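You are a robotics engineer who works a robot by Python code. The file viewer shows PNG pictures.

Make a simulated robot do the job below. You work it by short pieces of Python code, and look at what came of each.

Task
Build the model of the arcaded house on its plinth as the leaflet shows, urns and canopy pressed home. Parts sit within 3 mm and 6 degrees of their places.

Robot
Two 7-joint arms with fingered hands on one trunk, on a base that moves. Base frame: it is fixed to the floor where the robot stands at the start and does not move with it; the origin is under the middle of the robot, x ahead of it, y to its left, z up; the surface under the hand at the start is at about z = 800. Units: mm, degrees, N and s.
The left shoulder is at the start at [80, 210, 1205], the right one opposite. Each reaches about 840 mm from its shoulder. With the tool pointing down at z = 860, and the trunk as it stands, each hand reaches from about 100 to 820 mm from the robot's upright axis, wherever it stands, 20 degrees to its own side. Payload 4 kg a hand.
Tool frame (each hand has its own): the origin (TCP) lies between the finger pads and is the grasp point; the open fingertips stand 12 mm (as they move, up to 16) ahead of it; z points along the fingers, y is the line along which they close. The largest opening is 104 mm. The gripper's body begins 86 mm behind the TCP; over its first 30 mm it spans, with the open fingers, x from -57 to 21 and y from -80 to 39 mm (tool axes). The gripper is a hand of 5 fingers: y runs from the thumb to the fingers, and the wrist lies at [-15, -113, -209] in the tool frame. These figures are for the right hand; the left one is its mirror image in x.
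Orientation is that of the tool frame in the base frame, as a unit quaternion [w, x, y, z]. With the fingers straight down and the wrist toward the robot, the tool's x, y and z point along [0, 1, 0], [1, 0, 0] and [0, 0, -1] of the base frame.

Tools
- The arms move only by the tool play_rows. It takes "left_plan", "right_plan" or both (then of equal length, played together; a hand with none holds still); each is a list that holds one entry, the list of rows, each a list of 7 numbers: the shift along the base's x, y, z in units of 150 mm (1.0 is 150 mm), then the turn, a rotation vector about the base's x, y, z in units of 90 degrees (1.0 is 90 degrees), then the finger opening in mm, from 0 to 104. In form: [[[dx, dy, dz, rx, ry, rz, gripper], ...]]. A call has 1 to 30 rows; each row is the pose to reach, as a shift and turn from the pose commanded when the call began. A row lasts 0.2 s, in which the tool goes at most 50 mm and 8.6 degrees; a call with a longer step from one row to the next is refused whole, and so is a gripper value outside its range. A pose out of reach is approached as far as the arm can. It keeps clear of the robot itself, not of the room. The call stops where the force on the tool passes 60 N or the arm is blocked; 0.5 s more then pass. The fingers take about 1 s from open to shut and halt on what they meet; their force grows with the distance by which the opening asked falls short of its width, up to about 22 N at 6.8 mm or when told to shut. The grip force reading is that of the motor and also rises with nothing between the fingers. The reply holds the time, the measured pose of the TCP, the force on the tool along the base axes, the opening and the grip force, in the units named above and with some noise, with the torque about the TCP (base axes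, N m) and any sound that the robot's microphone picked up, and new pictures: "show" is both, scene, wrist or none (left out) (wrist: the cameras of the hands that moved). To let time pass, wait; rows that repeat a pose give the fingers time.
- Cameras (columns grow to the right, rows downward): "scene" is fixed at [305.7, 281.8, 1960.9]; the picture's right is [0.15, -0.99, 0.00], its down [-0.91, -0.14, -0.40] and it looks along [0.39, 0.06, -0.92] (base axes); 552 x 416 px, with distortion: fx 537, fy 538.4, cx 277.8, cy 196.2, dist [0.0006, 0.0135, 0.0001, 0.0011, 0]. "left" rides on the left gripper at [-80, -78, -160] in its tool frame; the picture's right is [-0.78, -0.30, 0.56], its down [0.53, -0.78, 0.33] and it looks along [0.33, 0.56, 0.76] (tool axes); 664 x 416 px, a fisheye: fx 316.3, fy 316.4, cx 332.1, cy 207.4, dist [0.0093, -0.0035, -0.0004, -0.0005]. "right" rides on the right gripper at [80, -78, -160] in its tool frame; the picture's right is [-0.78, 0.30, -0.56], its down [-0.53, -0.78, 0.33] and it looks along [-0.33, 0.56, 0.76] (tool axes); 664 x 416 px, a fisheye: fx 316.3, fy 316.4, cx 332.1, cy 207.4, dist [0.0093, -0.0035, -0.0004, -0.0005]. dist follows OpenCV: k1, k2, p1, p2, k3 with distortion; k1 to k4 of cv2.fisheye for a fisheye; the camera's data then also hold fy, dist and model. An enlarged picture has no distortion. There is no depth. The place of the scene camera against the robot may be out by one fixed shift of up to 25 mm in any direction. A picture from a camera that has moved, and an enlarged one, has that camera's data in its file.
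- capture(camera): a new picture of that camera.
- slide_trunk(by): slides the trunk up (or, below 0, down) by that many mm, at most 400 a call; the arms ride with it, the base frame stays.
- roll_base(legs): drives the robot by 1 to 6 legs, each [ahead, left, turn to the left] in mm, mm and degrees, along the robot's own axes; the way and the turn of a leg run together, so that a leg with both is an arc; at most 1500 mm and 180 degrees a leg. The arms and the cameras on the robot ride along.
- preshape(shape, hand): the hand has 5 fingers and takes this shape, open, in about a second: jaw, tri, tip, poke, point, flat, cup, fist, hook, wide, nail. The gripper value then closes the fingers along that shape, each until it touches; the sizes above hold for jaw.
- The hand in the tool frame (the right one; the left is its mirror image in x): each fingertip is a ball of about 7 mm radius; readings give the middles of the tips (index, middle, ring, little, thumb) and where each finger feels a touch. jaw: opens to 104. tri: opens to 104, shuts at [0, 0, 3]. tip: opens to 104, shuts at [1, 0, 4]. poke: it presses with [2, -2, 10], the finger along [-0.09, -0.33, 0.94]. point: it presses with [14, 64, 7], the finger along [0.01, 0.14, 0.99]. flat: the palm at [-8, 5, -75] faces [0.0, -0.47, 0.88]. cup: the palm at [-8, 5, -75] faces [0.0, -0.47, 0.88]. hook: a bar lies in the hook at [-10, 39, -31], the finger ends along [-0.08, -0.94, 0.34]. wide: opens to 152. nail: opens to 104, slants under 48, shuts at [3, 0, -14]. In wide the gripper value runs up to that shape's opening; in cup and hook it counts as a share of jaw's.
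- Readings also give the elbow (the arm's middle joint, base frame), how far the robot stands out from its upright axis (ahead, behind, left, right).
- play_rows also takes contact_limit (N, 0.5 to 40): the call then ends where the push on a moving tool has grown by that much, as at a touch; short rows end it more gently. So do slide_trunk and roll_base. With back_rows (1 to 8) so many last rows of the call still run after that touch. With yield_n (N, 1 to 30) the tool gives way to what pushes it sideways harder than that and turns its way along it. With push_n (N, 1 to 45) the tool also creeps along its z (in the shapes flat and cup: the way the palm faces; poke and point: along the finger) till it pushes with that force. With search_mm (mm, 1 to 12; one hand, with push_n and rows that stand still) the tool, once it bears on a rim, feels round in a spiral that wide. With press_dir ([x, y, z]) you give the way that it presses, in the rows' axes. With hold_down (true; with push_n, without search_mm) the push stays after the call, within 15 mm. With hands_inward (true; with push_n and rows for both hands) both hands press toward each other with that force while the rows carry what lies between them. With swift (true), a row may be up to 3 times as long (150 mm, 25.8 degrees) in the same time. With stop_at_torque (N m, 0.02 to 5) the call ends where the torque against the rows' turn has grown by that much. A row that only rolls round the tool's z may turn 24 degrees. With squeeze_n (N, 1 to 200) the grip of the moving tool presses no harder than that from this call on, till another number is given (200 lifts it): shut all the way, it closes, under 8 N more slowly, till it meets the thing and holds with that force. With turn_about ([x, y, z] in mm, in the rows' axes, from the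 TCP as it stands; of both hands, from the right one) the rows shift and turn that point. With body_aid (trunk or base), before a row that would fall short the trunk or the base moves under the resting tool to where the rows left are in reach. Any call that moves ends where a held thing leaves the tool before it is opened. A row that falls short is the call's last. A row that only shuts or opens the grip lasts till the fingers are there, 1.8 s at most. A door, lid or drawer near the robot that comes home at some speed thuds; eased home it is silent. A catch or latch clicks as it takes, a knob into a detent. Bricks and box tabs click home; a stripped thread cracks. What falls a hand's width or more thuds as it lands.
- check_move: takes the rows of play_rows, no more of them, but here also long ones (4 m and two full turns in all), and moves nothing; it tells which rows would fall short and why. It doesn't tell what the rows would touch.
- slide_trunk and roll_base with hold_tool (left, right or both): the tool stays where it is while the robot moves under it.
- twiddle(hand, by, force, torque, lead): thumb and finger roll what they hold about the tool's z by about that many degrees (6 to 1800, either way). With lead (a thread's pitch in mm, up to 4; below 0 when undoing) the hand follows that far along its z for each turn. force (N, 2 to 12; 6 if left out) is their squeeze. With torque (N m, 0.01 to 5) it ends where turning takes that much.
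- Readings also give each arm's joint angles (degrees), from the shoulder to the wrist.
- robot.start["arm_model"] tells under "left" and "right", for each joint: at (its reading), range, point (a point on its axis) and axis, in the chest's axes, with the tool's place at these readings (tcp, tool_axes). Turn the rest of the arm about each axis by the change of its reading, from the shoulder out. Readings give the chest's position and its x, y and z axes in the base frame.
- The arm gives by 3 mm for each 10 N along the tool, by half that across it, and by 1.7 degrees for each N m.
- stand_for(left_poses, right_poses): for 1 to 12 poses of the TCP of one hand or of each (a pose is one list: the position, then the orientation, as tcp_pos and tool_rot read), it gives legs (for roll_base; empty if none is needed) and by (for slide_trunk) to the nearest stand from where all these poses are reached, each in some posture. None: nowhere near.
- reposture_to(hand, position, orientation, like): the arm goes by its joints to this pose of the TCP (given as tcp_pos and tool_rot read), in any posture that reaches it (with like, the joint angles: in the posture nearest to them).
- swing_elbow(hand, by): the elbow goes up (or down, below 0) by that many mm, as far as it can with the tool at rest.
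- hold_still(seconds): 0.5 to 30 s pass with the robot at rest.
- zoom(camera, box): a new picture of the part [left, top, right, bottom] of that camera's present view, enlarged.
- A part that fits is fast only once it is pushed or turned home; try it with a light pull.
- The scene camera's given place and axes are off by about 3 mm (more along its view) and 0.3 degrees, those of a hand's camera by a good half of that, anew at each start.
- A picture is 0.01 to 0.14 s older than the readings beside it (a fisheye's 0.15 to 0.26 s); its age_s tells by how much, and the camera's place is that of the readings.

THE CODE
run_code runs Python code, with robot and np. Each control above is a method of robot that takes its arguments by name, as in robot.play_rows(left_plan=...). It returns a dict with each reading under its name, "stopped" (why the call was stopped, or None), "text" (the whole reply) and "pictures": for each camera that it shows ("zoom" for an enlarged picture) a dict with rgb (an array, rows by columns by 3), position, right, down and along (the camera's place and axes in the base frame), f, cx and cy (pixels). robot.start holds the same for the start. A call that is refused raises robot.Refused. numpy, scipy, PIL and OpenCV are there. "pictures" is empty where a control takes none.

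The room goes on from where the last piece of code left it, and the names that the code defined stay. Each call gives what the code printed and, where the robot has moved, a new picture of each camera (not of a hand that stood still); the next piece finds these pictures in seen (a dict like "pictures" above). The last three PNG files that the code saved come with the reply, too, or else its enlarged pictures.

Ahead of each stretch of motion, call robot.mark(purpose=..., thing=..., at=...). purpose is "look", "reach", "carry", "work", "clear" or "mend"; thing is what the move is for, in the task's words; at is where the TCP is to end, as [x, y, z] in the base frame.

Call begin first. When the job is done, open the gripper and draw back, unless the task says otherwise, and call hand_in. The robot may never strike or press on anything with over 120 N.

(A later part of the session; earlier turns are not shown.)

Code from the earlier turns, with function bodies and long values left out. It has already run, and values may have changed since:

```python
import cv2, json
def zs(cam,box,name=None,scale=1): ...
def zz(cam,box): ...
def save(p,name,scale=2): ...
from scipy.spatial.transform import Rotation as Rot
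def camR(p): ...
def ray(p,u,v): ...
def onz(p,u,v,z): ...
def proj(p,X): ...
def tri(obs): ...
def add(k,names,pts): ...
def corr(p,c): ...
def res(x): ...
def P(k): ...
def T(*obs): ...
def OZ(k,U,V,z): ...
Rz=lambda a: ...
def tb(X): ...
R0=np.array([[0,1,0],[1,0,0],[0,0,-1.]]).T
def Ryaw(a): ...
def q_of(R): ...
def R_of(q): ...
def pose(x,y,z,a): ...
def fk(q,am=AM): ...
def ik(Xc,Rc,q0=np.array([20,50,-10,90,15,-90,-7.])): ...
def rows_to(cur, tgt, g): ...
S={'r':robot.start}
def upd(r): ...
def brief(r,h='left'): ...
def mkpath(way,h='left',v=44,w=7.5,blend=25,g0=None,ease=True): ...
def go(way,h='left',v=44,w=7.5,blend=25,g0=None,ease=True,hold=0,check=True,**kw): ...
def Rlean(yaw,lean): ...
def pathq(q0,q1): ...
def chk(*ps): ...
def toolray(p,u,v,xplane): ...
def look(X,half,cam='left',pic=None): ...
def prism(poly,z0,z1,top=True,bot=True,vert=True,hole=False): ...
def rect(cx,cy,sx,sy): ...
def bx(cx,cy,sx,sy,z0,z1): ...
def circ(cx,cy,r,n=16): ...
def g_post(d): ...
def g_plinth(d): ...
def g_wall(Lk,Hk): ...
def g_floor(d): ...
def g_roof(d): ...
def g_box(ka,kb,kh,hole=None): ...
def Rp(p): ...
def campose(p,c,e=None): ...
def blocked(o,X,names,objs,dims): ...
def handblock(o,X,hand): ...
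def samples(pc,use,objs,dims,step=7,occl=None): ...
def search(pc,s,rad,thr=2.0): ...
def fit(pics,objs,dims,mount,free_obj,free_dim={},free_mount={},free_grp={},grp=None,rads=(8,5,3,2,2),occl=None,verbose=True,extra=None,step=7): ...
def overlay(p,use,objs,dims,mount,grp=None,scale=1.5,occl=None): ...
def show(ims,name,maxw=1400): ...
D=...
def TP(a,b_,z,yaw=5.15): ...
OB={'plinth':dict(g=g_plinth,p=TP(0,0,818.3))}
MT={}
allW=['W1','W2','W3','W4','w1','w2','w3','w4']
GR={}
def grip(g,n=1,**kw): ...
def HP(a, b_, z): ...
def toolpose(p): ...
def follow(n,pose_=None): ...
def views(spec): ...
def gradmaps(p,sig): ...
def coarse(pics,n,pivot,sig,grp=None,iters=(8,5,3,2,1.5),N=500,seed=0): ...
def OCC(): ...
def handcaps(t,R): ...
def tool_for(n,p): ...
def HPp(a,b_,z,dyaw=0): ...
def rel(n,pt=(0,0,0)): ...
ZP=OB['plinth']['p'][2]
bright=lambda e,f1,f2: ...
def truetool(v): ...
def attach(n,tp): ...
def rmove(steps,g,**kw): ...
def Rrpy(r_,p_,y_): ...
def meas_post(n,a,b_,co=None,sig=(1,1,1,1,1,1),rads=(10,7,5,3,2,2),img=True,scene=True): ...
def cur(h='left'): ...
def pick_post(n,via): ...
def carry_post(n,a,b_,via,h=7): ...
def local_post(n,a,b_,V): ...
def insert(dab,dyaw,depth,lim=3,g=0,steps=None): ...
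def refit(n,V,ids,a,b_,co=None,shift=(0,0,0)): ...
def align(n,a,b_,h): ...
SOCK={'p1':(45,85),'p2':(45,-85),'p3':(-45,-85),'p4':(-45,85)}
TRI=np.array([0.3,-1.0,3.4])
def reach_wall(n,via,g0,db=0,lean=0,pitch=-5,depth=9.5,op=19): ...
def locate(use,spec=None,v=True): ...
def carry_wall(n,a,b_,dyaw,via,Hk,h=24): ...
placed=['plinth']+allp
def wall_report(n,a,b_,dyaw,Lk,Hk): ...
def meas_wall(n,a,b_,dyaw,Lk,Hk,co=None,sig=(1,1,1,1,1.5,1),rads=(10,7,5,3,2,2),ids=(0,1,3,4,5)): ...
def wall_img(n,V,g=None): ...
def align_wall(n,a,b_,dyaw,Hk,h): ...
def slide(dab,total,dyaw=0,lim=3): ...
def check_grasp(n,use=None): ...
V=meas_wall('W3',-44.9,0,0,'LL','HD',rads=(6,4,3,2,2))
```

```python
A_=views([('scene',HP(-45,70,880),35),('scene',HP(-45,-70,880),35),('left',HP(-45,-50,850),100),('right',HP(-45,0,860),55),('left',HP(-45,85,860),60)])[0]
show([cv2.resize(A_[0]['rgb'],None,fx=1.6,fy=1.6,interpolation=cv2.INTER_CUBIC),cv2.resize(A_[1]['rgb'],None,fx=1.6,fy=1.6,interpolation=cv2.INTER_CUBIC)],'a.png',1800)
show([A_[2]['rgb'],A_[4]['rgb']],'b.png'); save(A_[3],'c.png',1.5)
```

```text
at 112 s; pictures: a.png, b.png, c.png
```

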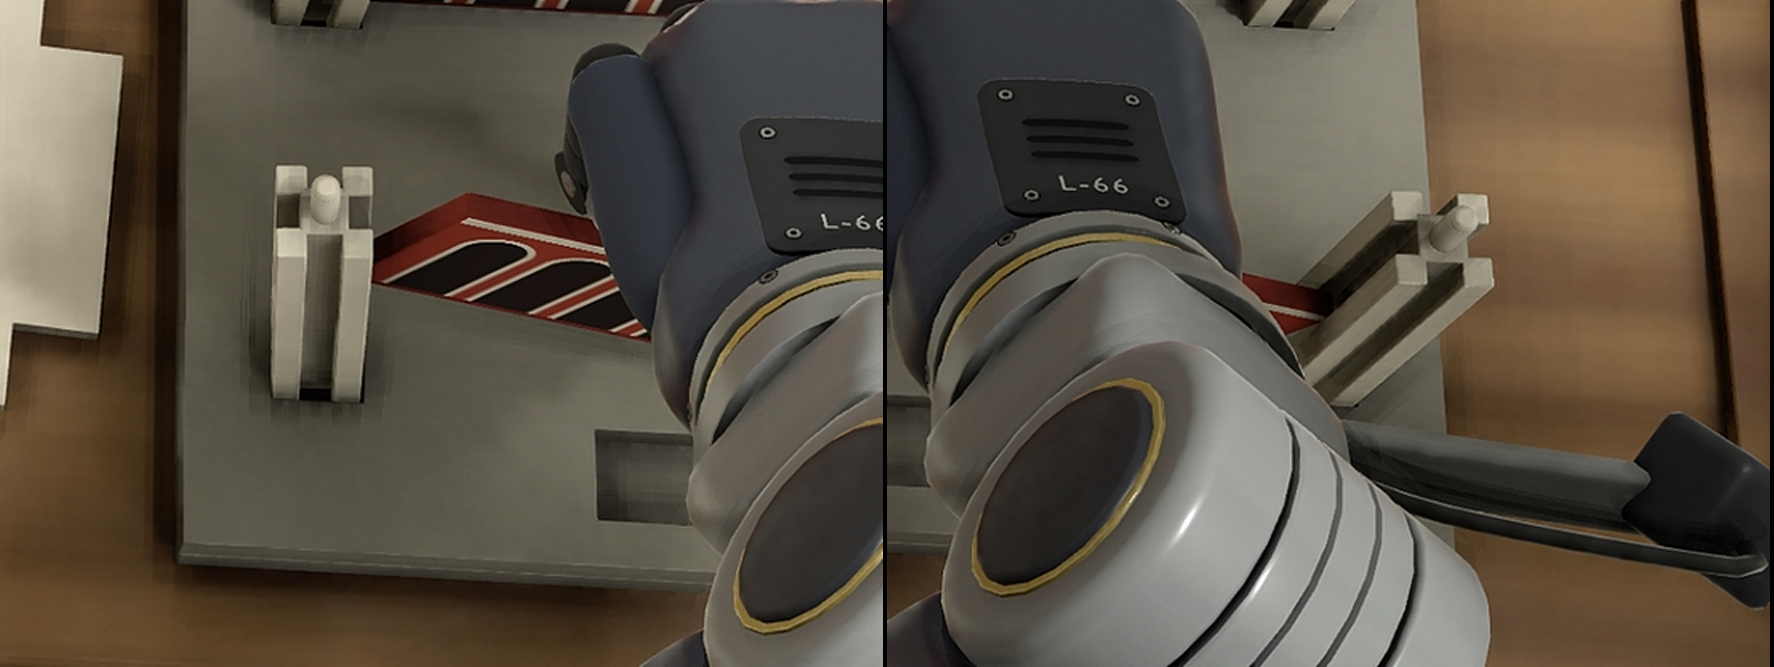

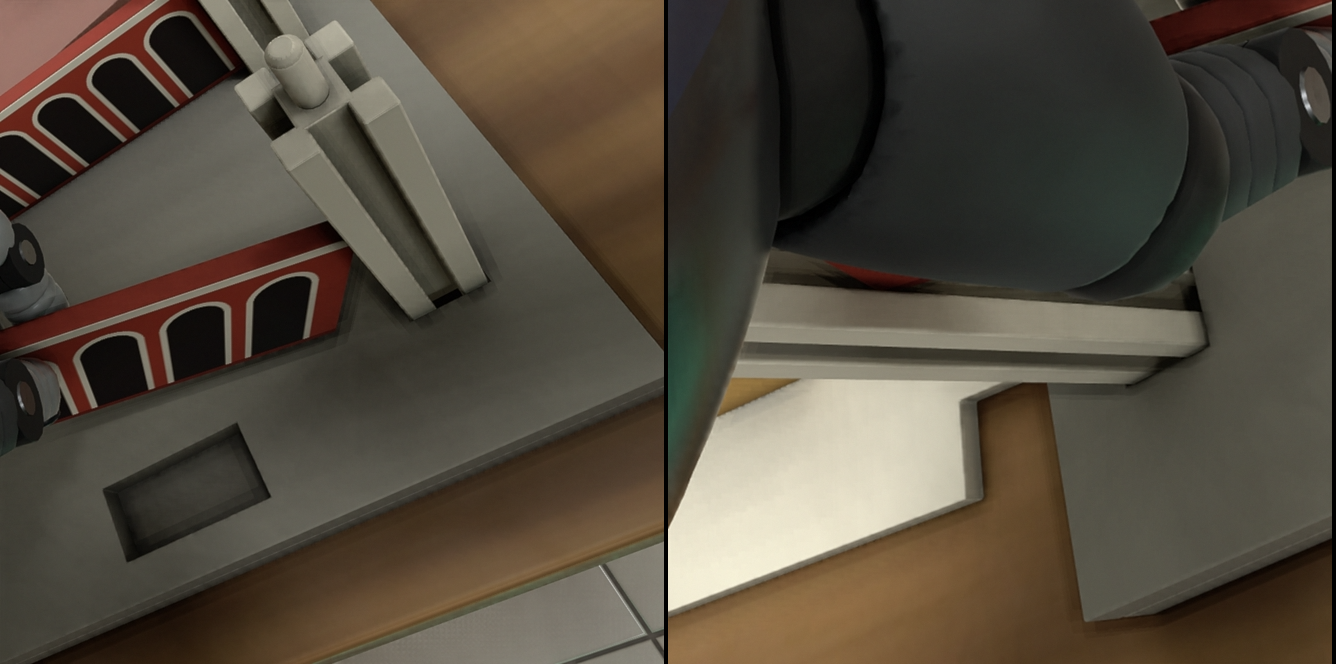

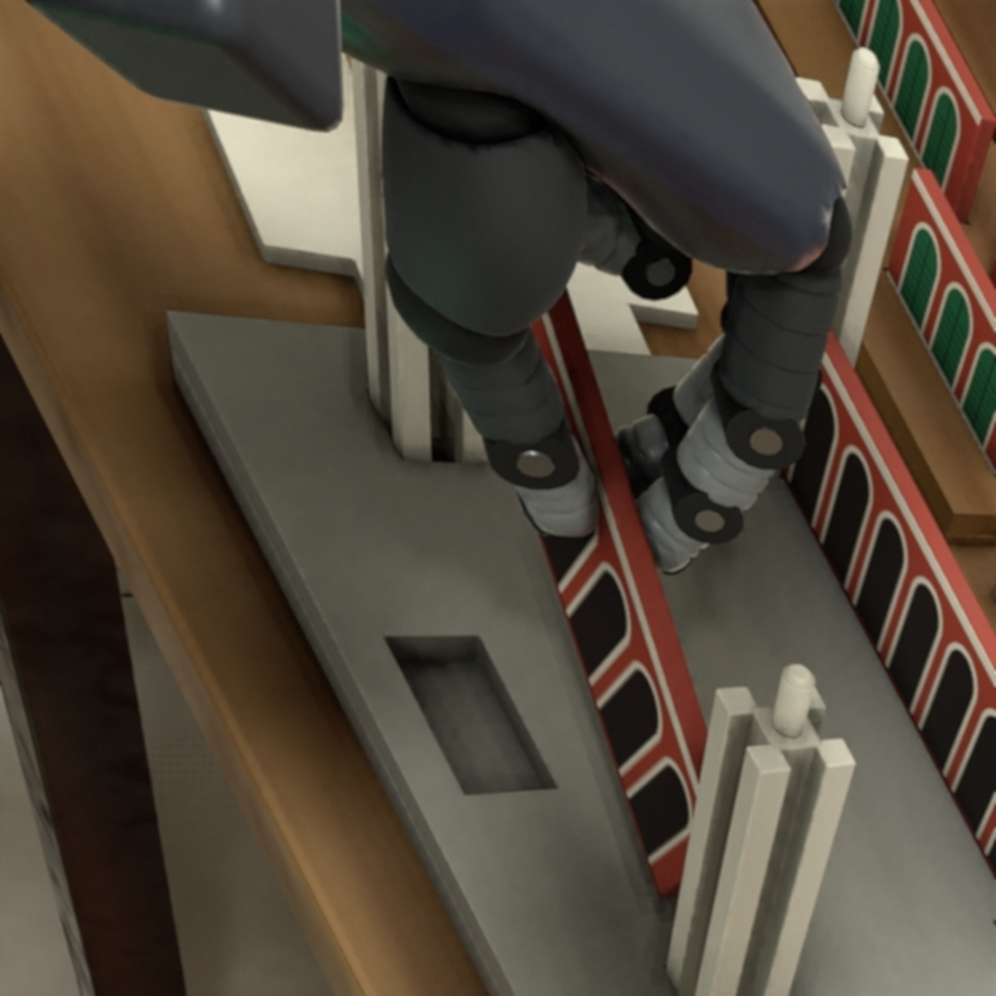

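```python
for v in A_:
    if v['cam']=='left': v['grp']=V[0]['grp']
    if v['cam']=='right': v['grp']=V[3]['grp']
n='W3'; p=OB[n]['p']; piv=p[:3]+Rp(p)@[0,0,-10]
dR=Rot.from_rotvec(Rz(5.17)@[22,0,0],degrees=True).as_matrix(); Rn=dR@Rp(p); p[:3]=piv+dR@(p[:3]-piv); p[3:]=Rot.from_matrix(Rn).as_euler('xyz',degrees=True)
coarse([A_[0],A_[2],A_[3]],n,[0,0,-10],[1,2,2,4,1,1],N=400)
for pn,ang in(('p4',-4),('p3',1)):
    p=OB[pn]['p']; piv=p[:3]+[0,0,-D['pL']+5]; dR=Rot.from_rotvec(Rz(5.17)@[ang,0,0],degrees=True).as_matrix(); Rn=dR@Rp(p); p[:3]=piv+dR@(p[:3]-piv); p[3:]=Rot.from_matrix(Rn).as_euler('xyz',degrees=True)
    coarse([A_[0],A_[4]] if pn=='p4' else [A_[2],A_[3]],pn,[0,0,-D['pL']+5],[.3,.3,.6,1.2,.5,1],N=300)
fit([(v,['W3','p3','p4']) for v in A_],OB,D,MT,{'W3':[1,1,1,2,1,1],'p3':[1,1,1,1,1,1],'p4':[1,1,1,1,1,1]},grp=GR,rads=(6,4,2,2))
for y in(-1,1):
    for z in (0,1): print('corner',y,z,rel('W3',[0,y*D['LL']/2,-z*D['HD']])[0])
print(rel('W3'))
for pn in('p3','p4'): print(pn,rel(pn),rel(pn,[0,0,-D['pL']])[0])
u=['W3','p3','p4']
show([overlay(A_[0],u,OB,D,MT,GR,scale=1.2),overlay(A_[2],u,OB,D,MT,GR,scale=1),overlay(A_[3],u,OB,D,MT,GR,scale=1)],'a.png',1900)
```

```text
coarse W3 [-0.45  0.18 -0.01  0.83 -0.12 -1.1 ] score 4.01
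coarse p4 [ 0.1   0.06  0.06 -2.45 -0.07  0.1 ] score 3.87
coarse p3 [-0.19 -0.05 -0.32 -0.9  -1.53  0.19] score 3.30
fit n 757 found 0.96 med 0.38 px
   W3 [657.97  64.21 899.98  23.15   0.36   4.17] sd [0.2  0.15 0.45 0.21 0.1  0.1 ]
   p3 [662.5  -16.62 922.69   0.    -1.85   5.44] sd [0.07 0.05 0.13 0.05 0.09 0.24]
   p4 [649.99 165.45 922.44  -6.4    0.37   5.32] sd [0.34 0.15 0.92 0.13 0.28 0.52]
corner -1 0 [-46.98 -77.26  49.03]
corner -1 1 [-46.93 -57.8    3.51]
corner 1 0 [-44.05  68.75 111.46]
corner 1 1 [-43.99  88.21  65.95]
(array([-45.52,  -4.26,  80.24]), array([23.15,  0.36, -1.  ]))
p3 (array([-48.29, -85.16, 102.95]), array([ 0.  , -1.85,  0.26])) [-44.66 -85.14  -9.39]
p4 (array([-44.34,  97.29, 102.7 ]), array([-6.4 ,  0.37,  0.15])) [-45.04  84.75  -9.  ]
at 112 s; pictures: a.png
```

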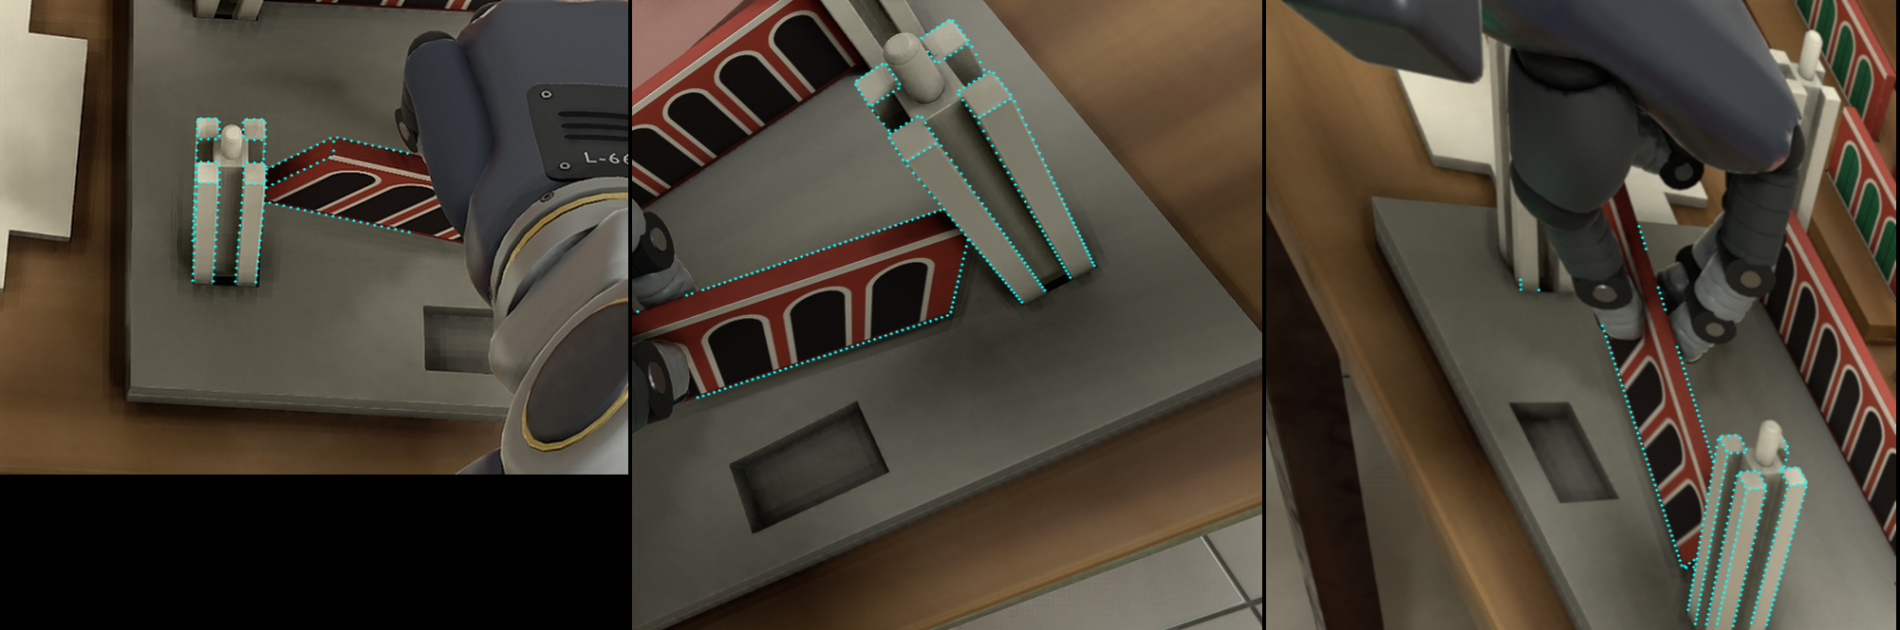

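```python
robot.mark(purpose='mend',thing='near dark wall, wedged aslant',at=[659,68,879])
Rh=Rz(OB['plinth']['p'][5])
def hrow(da,db,dz,roll=0,pitch=0,yaw=0): return list(Rh@[da,db,dz])+list(Rh@[roll,pitch,yaw])
st=[hrow(.3,-.8,0),hrow(.5,-1.5,0),hrow(.5,-1.5,0)]
for k in range(1,8):
    th=2*k; st.append(hrow(.5,-1.5+1.65*(k/7)**1.4+3.3*np.sin(np.radians(th)),-1.7*k,-th))
st+= [st[-1]]*2
r=rmove(st,0,squeeze_n=200,contact_limit=4)
def meas_all(n,names,co=None):
    A_=views([('scene',HP(-45,70,880),35),('scene',HP(-45,-70,880),35),('left',HP(-45,-50,850),100),('right',HP(-45,0,860),55),('left',HP(-45,85,860),60),('left',HP(0,0,819),170),('right',HP(0,0,850),85)])[0]
    fit([(A_[i],['plinth','p1','p2']) for i in (2,3,5,6)],OB,D,MT,{},free_grp={A_[2]['grp']:[.8,.8,.8,.06,.06,.06],A_[3]['grp']:[.7,.7,.7,.06,.06,.06]},grp=GR,rads=(10,5,3,2),verbose=False,step=12)
    S['tp']=truetool(A_[2]); S['tpt']=S['r']['time']; return A_
attach('W3',S['tp']); A_=meas_all('W3',[]); follow('W3',S['tp'])
u=['W3','p3','p4']
show([overlay(A_[0],u,OB,D,MT,GR,scale=1.2),overlay(A_[2],u,OB,D,MT,GR,scale=1),overlay(A_[3],u,OB,D,MT,GR,scale=1)],'a.png',1900)
```

```text
t 114.9 stop None | rpy [-13.62  -3.4    6.45] | tcp_pos=[659.1, 70.6, 881.0] contact_force=[-0.4, 0.5, -1.0] moment=[0.02, 0.02, -0.01] finger_gap=0.0 finger_force=22.0 joint angles=[-32.8, -1.8, -0.1, 122.0, -15.6, -80.5, 40.5]
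   >> left_touch: [[-8.3, 2.6, 4.2], [6.2, 1.8, 3.9], -, -, [-2.1, -3.6, 3.2]]
at 115 s; pictures: scene, left, a.png
```

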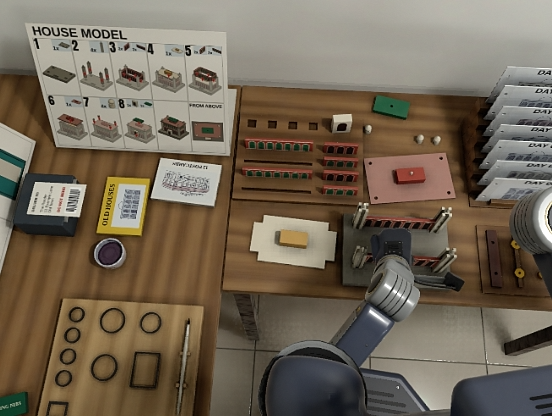

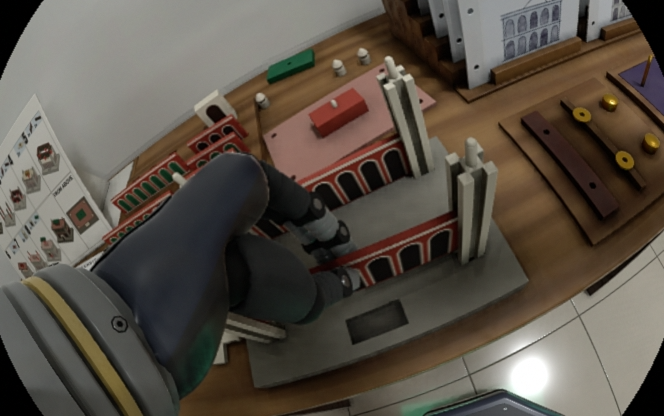

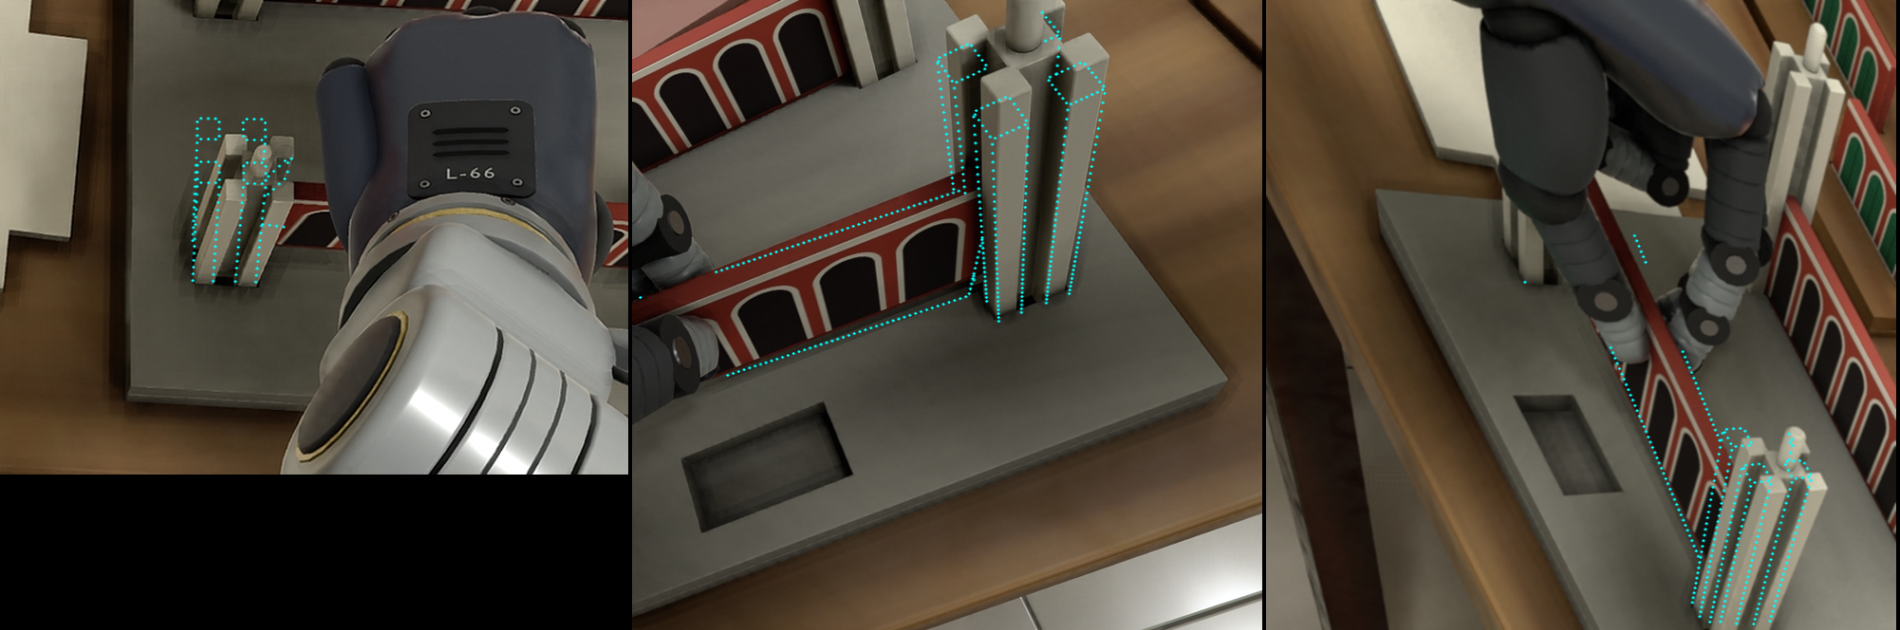

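```python
def refit_near(A_,wsig=[1,1,1,3,2,2]):
    for pn in('p3','p4'):
        OB[pn]['p'][:]=HPp(*SOCK[pn],ZP-10+D['pL'])
        coarse([A_[0],A_[4],A_[3]] if pn=='p4' else [A_[2],A_[3],A_[1]],pn,[0,0,-D['pL']+5],[.2,.2,.4,2,2.5,1],N=300)
    coarse([A_[0],A_[2],A_[3]],'W3',[0,0,-10],wsig,N=400)
    fit([(v,['W3','p3','p4']) for v in A_[:5]],OB,D,MT,{'W3':[1,1,1,2,1,1],'p3':[1,1,1,1,1,1],'p4':[1,1,1,1,1,1]},grp=GR,rads=(6,4,2,2))
    for y in(-1,1):
        for z in (0,1): print('corner',y,z,rel('W3',[0,y*D['LL']/2,-z*D['HD']])[0])
    print(rel('W3'))
    for pn in('p3','p4'): print(pn,rel(pn),rel(pn,[0,0,-D['pL']])[0])
    show([overlay(A_[0],u,OB,D,MT,GR,scale=1.2),overlay(A_[2],u,OB,D,MT,GR,scale=1),overlay(A_[3],u,OB,D,MT,GR,scale=1)],'a.png',1900)
refit_near(A_)
```

```text
coarse p3 [ 0.11  0.11  0.34  2.01  1.11 -1.11] score 3.21
coarse p4 [ 0.03  0.13  0.09 -1.79 -2.44 -0.11] score 3.82
coarse W3 [-2.87 -0.12 -1.13  1.73 -3.15  0.39] score 2.38
fit n 920 found 0.81 med 0.62 px
   W3 [656.44  67.34 886.84  10.5   -4.02   4.13] sd [0.37 0.64 0.8  0.67 0.18 0.24]
   p3 [667.29 -19.7  924.1    2.12   0.3    4.24] sd [0.07 0.06 0.14 0.06 0.08 0.23]
   p4 [646.   156.76 922.12  -2.12  -2.37   5.5 ] sd [0.35 0.15 0.93 0.17 0.37 0.47]
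corner -1 0 [-47.16 -79.09  52.67]
corner -1 1 [-43.58 -70.13   4.12]
corner 1 0 [-46.36  77.09  81.54]
corner 1 1 [-42.79  86.05  32.99]
(array([-46.76,  -1.  ,  67.11]), array([10.5 , -4.02, -1.04]))
p3 (array([-43.8 , -88.66, 104.36]), array([ 2.12,  0.3 , -0.93])) [-44.32 -84.49  -7.96]
p4 (array([-49.1 ,  88.99, 102.38]), array([-2.12, -2.37,  0.33])) [-44.44  84.86  -9.85]
at 115 s; pictures: a.png
```

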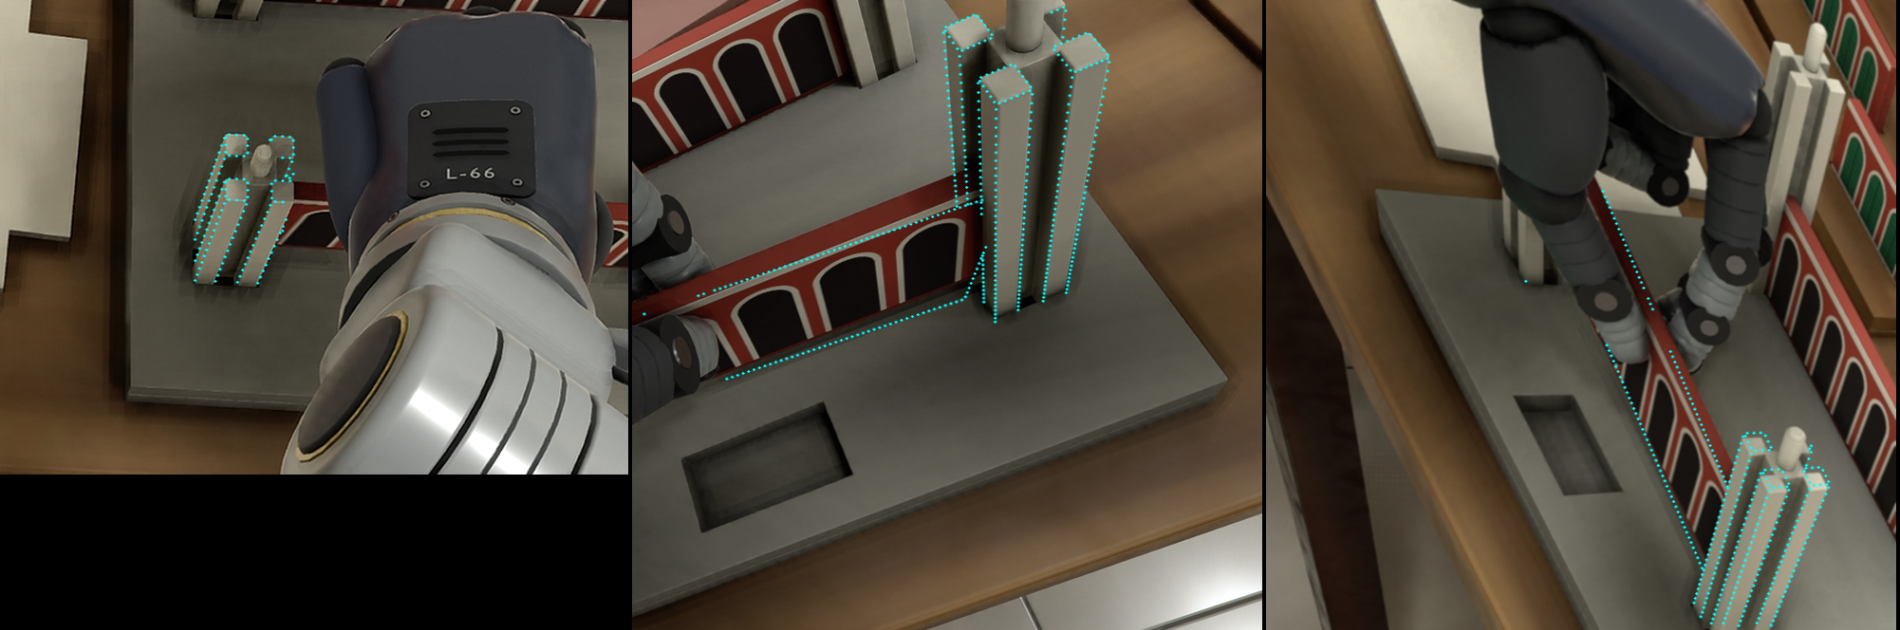

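```python
robot.mark(purpose='mend',thing='near dark wall, down to the plinth',at=[659.5,70,861])
st=[hrow(.8*min(1,k/3),-.3*min(1,k/3),-z,0,0,-1*min(1,k/3)) for k,z in enumerate([1,2.5,4.5,6.5,8.5,10.5,12.5,14.5,16.5,18.5,20,21.5,23,24.5],1)]
r=rmove(st,0,contact_limit=8)
A_=meas_all('W3',[]); OB['W3']['p'][:]=HPp(-45,0,ZP+D['HD'])
for pn in('p3','p4'): OB[pn]['p'][:]=HPp(*SOCK[pn],ZP-10+D['pL'])
show([overlay(A_[0],u,OB,D,MT,GR,scale=1.2),overlay(A_[2],u,OB,D,MT,GR,scale=1),overlay(A_[3],u,OB,D,MT,GR,scale=1)],'a.png',1900)
```

```text
t 118.7 stop stopped in row 14 (left hand): the force on the tool changed by as much as was asked; the commanded pose now lies on the row's line, as far along as the tool got | rpy [-13.83  -3.42   5.48] | tcp_pos=[660.9, 74.2, 860.4] contact_force=[-0.4, 3.0, 1.7] moment=[-0.06, 0.01, 0.01] finger_gap=0.0 finger_force=22.4 joint angles=[-31.9, -4.3, 0.5, 119.7, -14.1, -75.3, 39.9]
   >> left_touch: [[-9.8, 1.3, 3.0], [6.8, 1.1, 4.2], -, -, [-4.0, -4.5, 4.1]]
at 119 s; pictures: scene, left, a.png
```

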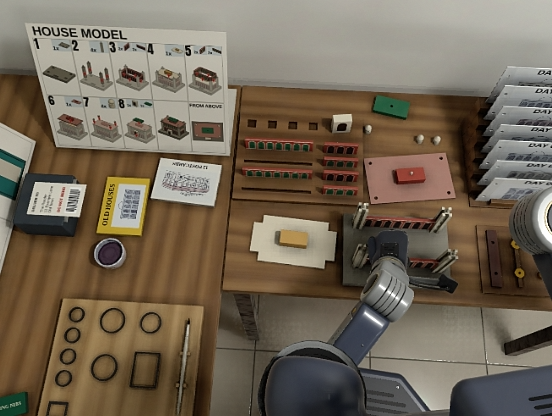

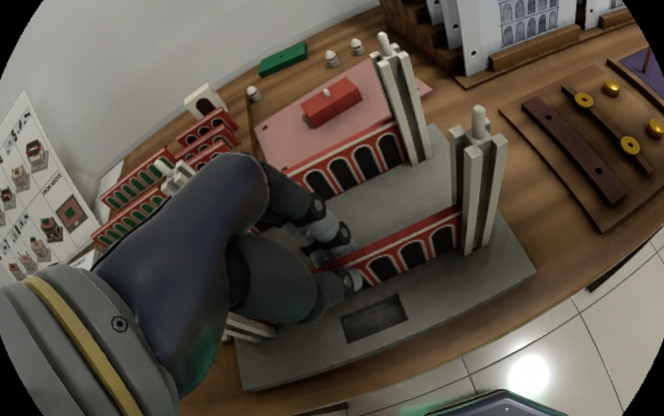

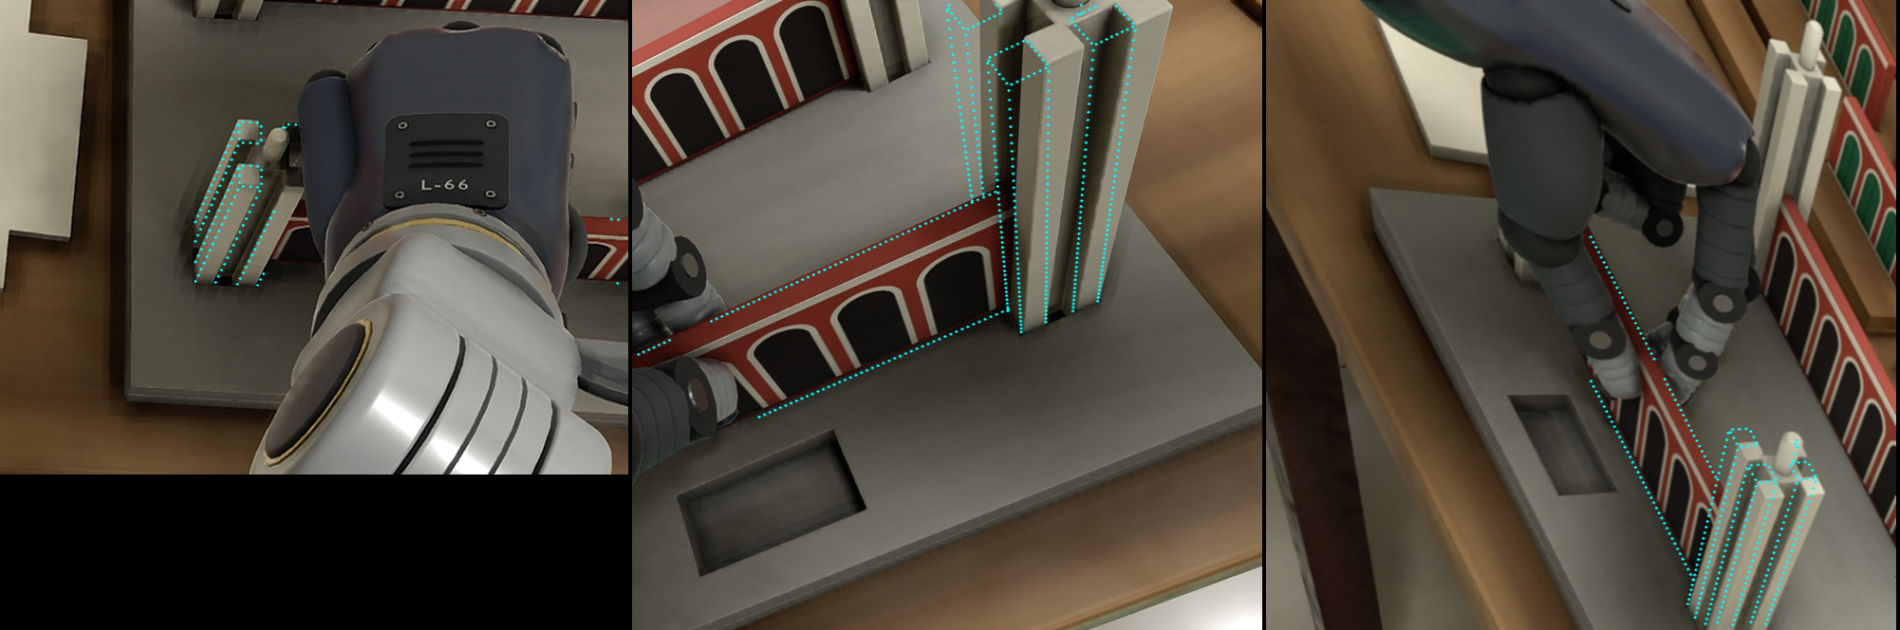

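```python
robot.mark(purpose='clear',thing='near dark wall',at=[660,66,960])
r=grip(18,2)
A_=meas_all('W3',[])
for pn in('p3','p4'): coarse([A_[0],A_[4],A_[3]] if pn=='p4' else [A_[2],A_[3],A_[1]],pn,[0,0,-D['pL']+5],[.2,.2,.4,1.5,1.5,1],N=300)
fit([(v,['W3','p3','p4']) for v in A_[:5]],OB,D,MT,{'W3':[1,.5,1,1,1,1],'p3':[1,1,1,1,1,1],'p4':[1,1,1,1,1,1]},grp=GR,rads=(6,4,2,2))
for pn in u: print(pn,rel(pn))
show([overlay(A_[0],u,OB,D,MT,GR,scale=1.2),overlay(A_[2],u,OB,D,MT,GR,scale=1),overlay(A_[3],u,OB,D,MT,GR,scale=1)],'a.png',1900)
```

```text
t 121.2 stop None | rpy [-13.75  -3.35   5.47] | tcp_pos=[661.5, 73.6, 862.4] contact_force=[0.8, -0.3, 0.8] moment=[-0.01, -0.01, -0.02] finger_gap=17.8 finger_force=0.0 joint angles=[-31.9, -4.5, 0.6, 119.9, -14.0, -75.2, 39.7]
   tips [-9.1, 15.8, 3.7] [-0.1, -17.2, 2.7]
coarse p3 [ 0.03 -0.11  0.06  0.09  0.19  0.25] score 3.90
coarse p4 [-0.03  0.03 -0.08 -0.36  0.25 -0.14] score 3.77
fit n 928 found 0.92 med 0.42 px
   W3 [658.87  68.46 869.89  -0.16   0.02   4.88] sd [0.29 0.48 0.57 0.62 0.11 0.3 ]
   p3 [665.97 -16.42 922.34  -0.08   0.03   5.22] sd [0.06 0.05 0.11 0.05 0.07 0.22]
   p4 [651.03 153.67 922.12  -0.08   0.14   5.4 ] sd [0.38 0.17 0.94 0.39 0.87 0.53]
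W3 (array([-44.23,  -0.11,  50.15]), array([-0.16,  0.02, -0.29]))
p3 (array([-44.82, -85.28, 102.6 ]), array([-0.08,  0.03,  0.05]))
p4 (array([-44.37,  85.46, 102.38]), array([-0.08,  0.14,  0.22]))
at 121 s; pictures: scene, left, a.png
```

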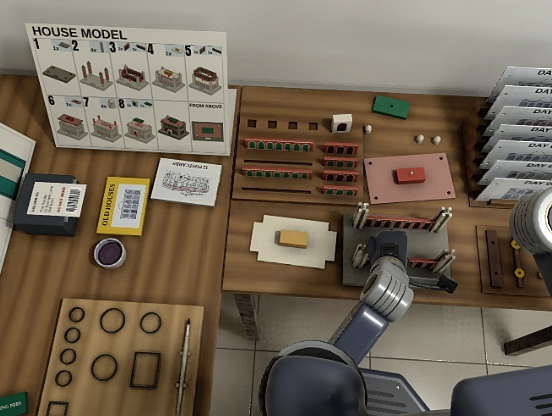

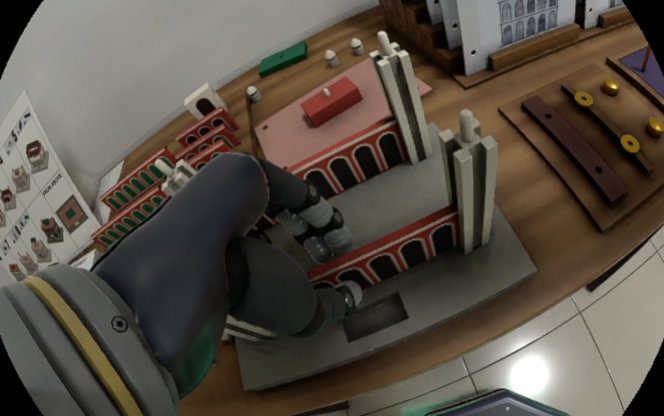

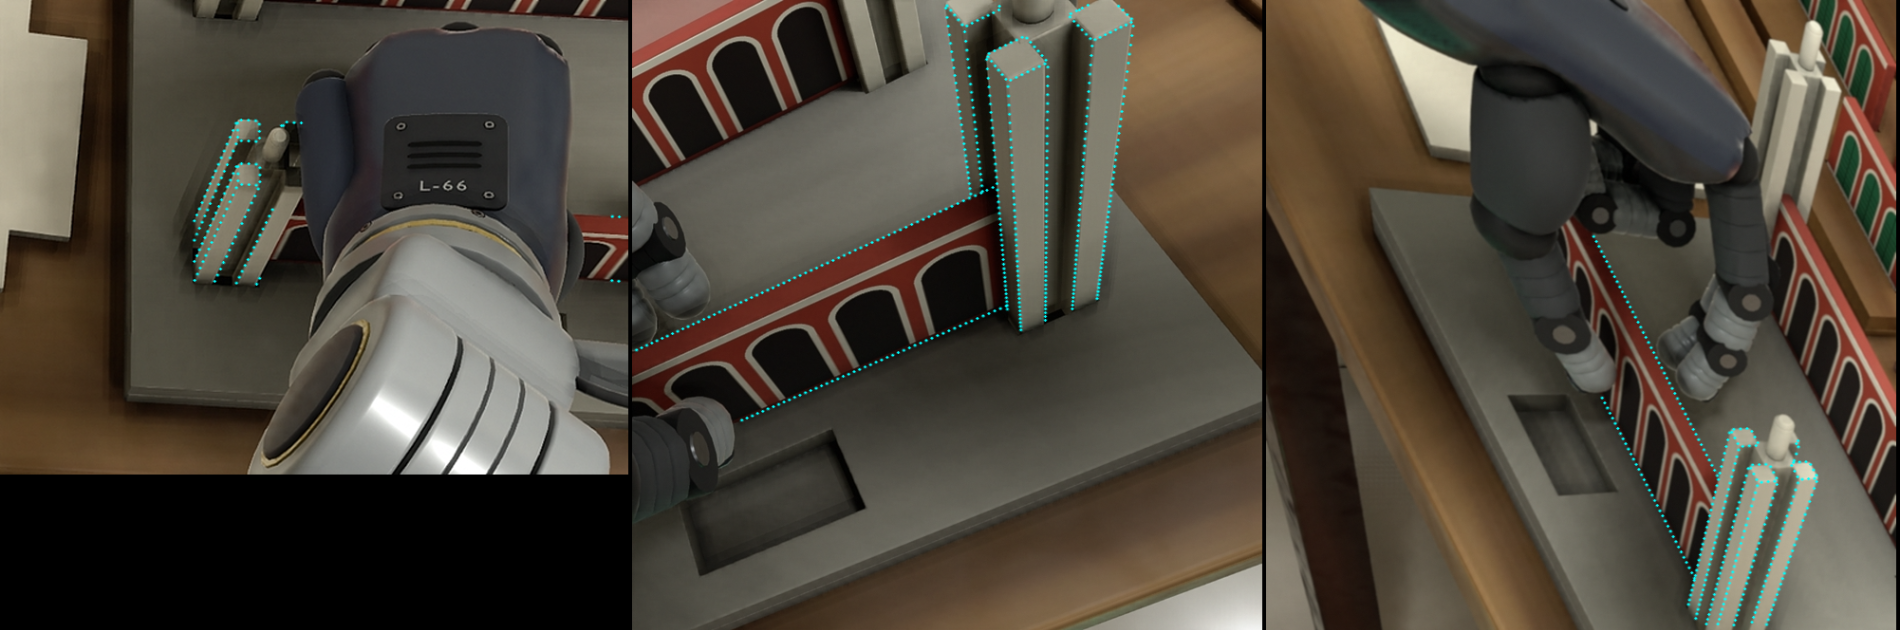

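```python
placed.append('W3')
def reach_wall(n,via,g0,db=0,lean=0,pitch=-3.5,depth=8.5,op=15,back=1.5):
    p=OB[n]['p']; Rg=Rz(p[5])@Rot.from_euler('y',pitch,degrees=True).as_matrix()@Rot.from_euler('x',lean,degrees=True).as_matrix()@R0
    tg=p[:3]+Rz(p[5])@[-back,db,-depth]-Rg@TRI
    robot.mark(purpose='reach',thing='wall',at=list(tg))
    return go([(v,(Rv if Rv is not None else Rg),g) for v,Rv,g in via]+[(tg+[0,0,52],Rg,op),(tg+[0,0,24],Rg,op),(tg,Rg,op)],g0=g0,blend=16,v=38,hold=1)
def check_grasp(n,use=None,c=(15,-70,-10),half=130):
    rem=[w for w in allW if w not in placed]
    V=locate(use or rem+['porch','roof'],[('left',OB[n]['p'][:3]+c,half)],v=False)
    t,R=cur(); X=Rz(-OB[n]['p'][5])@(t+R@TRI-OB[n]['p'][:3]); print('pinch rel. to wall top centre',X,'grp',GR[V[0]['grp']]); show([overlay(V[0],rem,OB,D,MT,GR,scale=1)],'a.png'); return X
t,R=cur()
r=reach_wall('w2',[(t+Rh@[0,-9,22],R,17),(t+Rh@[0,-12,100],Rrpy(-4,-3.5,5.2),16),([820,185,962],None,15)],18,db=-9,lean=8)
X=check_grasp('w2',c=(30,-40,-20))
```

```text
t 124.6 stop None | rpy [ 8.13 -3.45  5.04] | tcp_pos=[848.5, 200.6, 847.3] contact_force=[-0.4, -0.8, -0.4] moment=[0.02, 0.01, 0.0] finger_gap=14.4 finger_force=0.1 joint angles=[-13.0, 25.7, 4.4, 84.9, -17.8, -72.2, 10.4]
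pinch rel. to wall top centre [ -0.43 -10.95 -11.37] grp [-0.09 -0.13 -0.07  0.03  0.02  0.12]
at 125 s; pictures: scene, left, a.png
```

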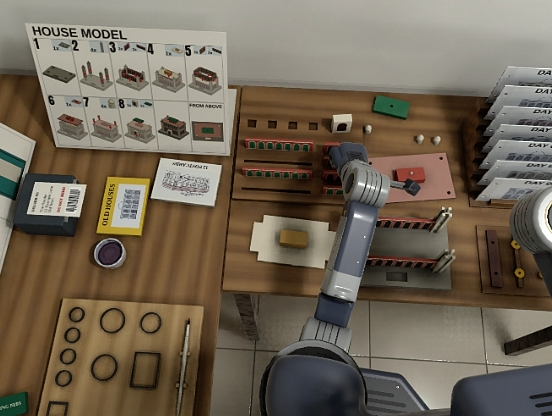

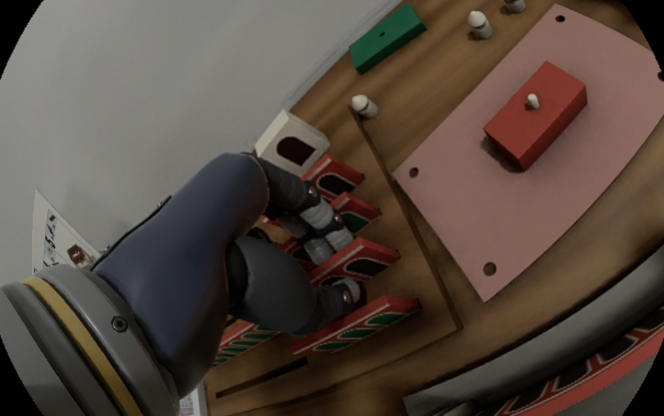

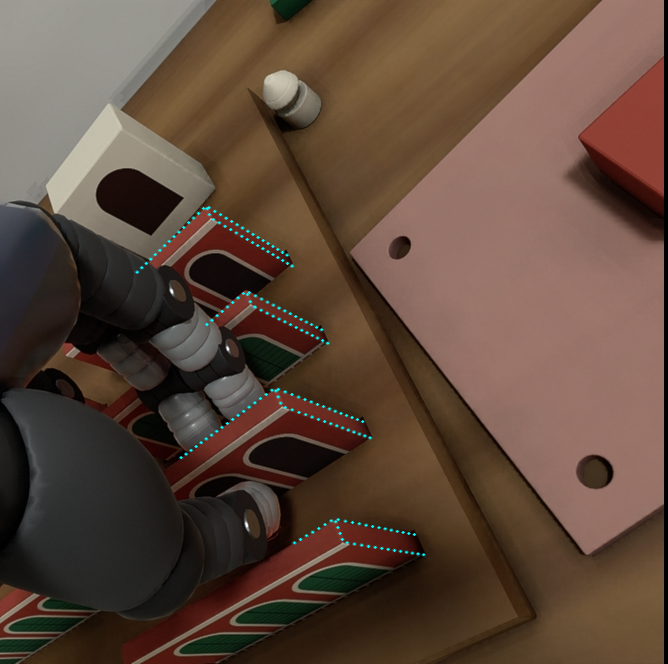

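```python
r=rmove([hrow(0.4,1.5,2.5),hrow(0.4,1.5,2.5)],12,squeeze_n=200) if False else None
r=upd(robot.play_rows(left_plan=[[[*(np.array(hrow(0.4,1.5,2.5)[:3])/150),0,0,0,11],[*(np.array(hrow(0.4,1.5,2.5)[:3])/150),0,0,0,0],[*(np.array(hrow(0.4,1.5,2.5)[:3])/150),0,0,0,0]]],squeeze_n=200)); brief(r)
r=carry_wall('w2',0.2,-85.2,-90,[([835,165,992],.25)],'HD',h=23)
V=meas_wall('w2',0.2,-85.2,-90,'LS','HD',co=[1.5,1.5,1.5,3,3,2])
```

```text
t 126.2 stop None | rpy [ 7.96 -3.6   5.03] | tcp_pos=[847.5, 200.2, 849.4] contact_force=[0.5, -0.3, 0.8] moment=[-0.01, 0.04, -0.01] finger_gap=8.2 finger_force=21.8 joint angles=[-12.9, 25.8, 4.4, 85.3, -17.7, -72.5, 10.2]
   >> left_touch: [[-9.4, 4.9, 1.9], [8.4, 5.2, 2.1], -, -, [-1.1, -1.2, 0.9]]
t 130.1 stop None | rpy [  8.23  -3.68 -85.21] | tcp_pos=[699.8, -13.3, 992.0] contact_force=[0.0, 0.1, 0.1] moment=[-0.01, -0.01, -0.03] finger_gap=7.7 finger_force=22.6 joint angles=[-20.0, 38.1, -1.3, 100.0, 34.8, -107.0, -46.5]
   >> left_touch: [[-9.3, 4.8, 1.8], [8.5, 5.7, 1.9], -, -, [-1.4, 0.1, 2.1]]
coarse w2 [ 0.83 -0.26  0.4   2.05  1.38  2.63] score 2.64
fit n 410 found 0.77 med 0.41 px
   w2 [712.71 -13.8  996.31  -1.13   2.16 -82.22] sd [0.06 0.08 0.08 0.09 0.08 0.1 ]
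near-cam end (across,along,height) [ 1.69  0.75 25.4 ] | other end [-1.96  0.65 23.84] | angles [-1.13  2.16  2.61]
inhand [12.52  1.73 -2.56] grp [-1.67 -0.55 -0.54  0.   -0.04  0.02]
at 130 s; pictures: scene, left, a.png
```

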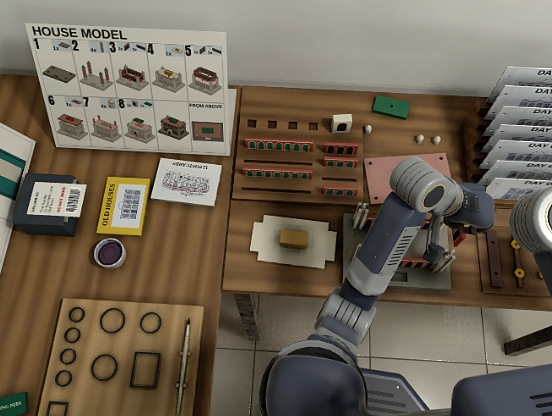

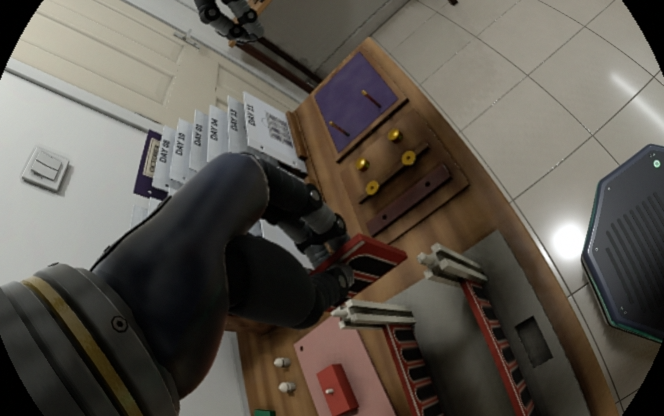

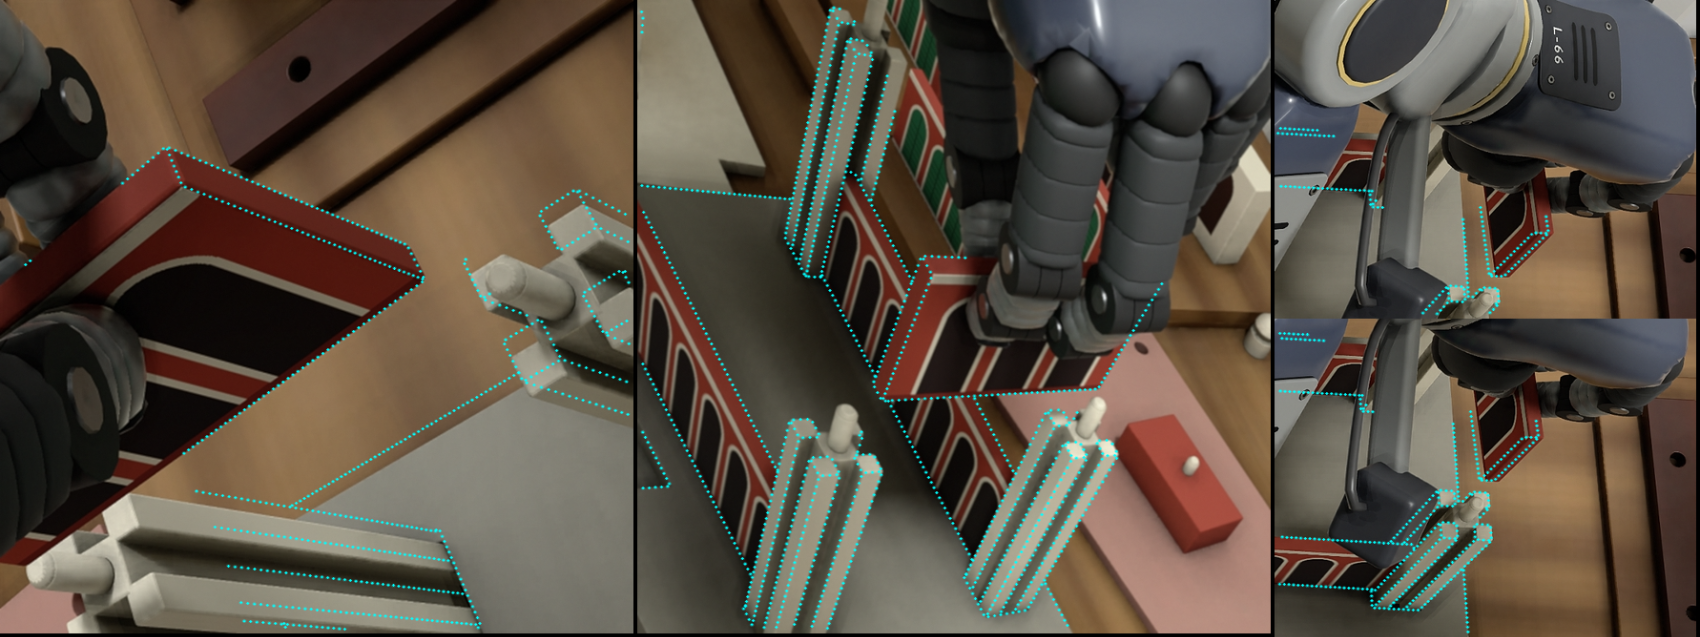

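```python
gl=V[0]['grp']; GR[gl][:]=0
fit([(V[i],placed) for i in (0,1,2)],OB,D,MT,{},free_grp={gl:[3,3,3,.15,.15,.15]},grp=GR,rads=(26,20,14,8,5,3,2),step=12)
follow('w2',truetool(V[0])) if False else None
coarse([V[i] for i in (0,1,3,4)],'w2',[0,0,-10],[2,2,1.5,2,2,2],N=300)
fit([(V[i],['w2']) for i in (0,1,3,4)],OB,D,MT,{'w2':[1,1,1,1,1,1]},grp=GR,rads=(6,4,2,2))
wall_report('w2',0.2,-85.2,-90,'LS','HD'); S['tp']=truetool(V[0]); attach('w2',S['tp']); print(OB['w2']['inhand'][0]); wall_img('w2',V)
```

```text
fit n 687 found 0.91 med 0.42 px
   grp left_32 [-1.76 -1.42  0.41  0.21 -0.2  -0.06]
coarse w2 [-0.74 -0.97  1.65 -0.75 -0.15  0.28] score 3.33
fit n 368 found 0.92 med 0.45 px
   w2 [711.92 -14.7  998.1   -0.95   1.45 -82.13] sd [0.06 0.08 0.08 0.09 0.08 0.1 ]
near-cam end (across,along,height) [ 3.16  0.07 27.04] | other end [-0.58 -0.03 25.74] | angles [-0.95  1.45  2.7 ]
[11.91  0.69 -4.36]
at 130 s; pictures: a.png
```

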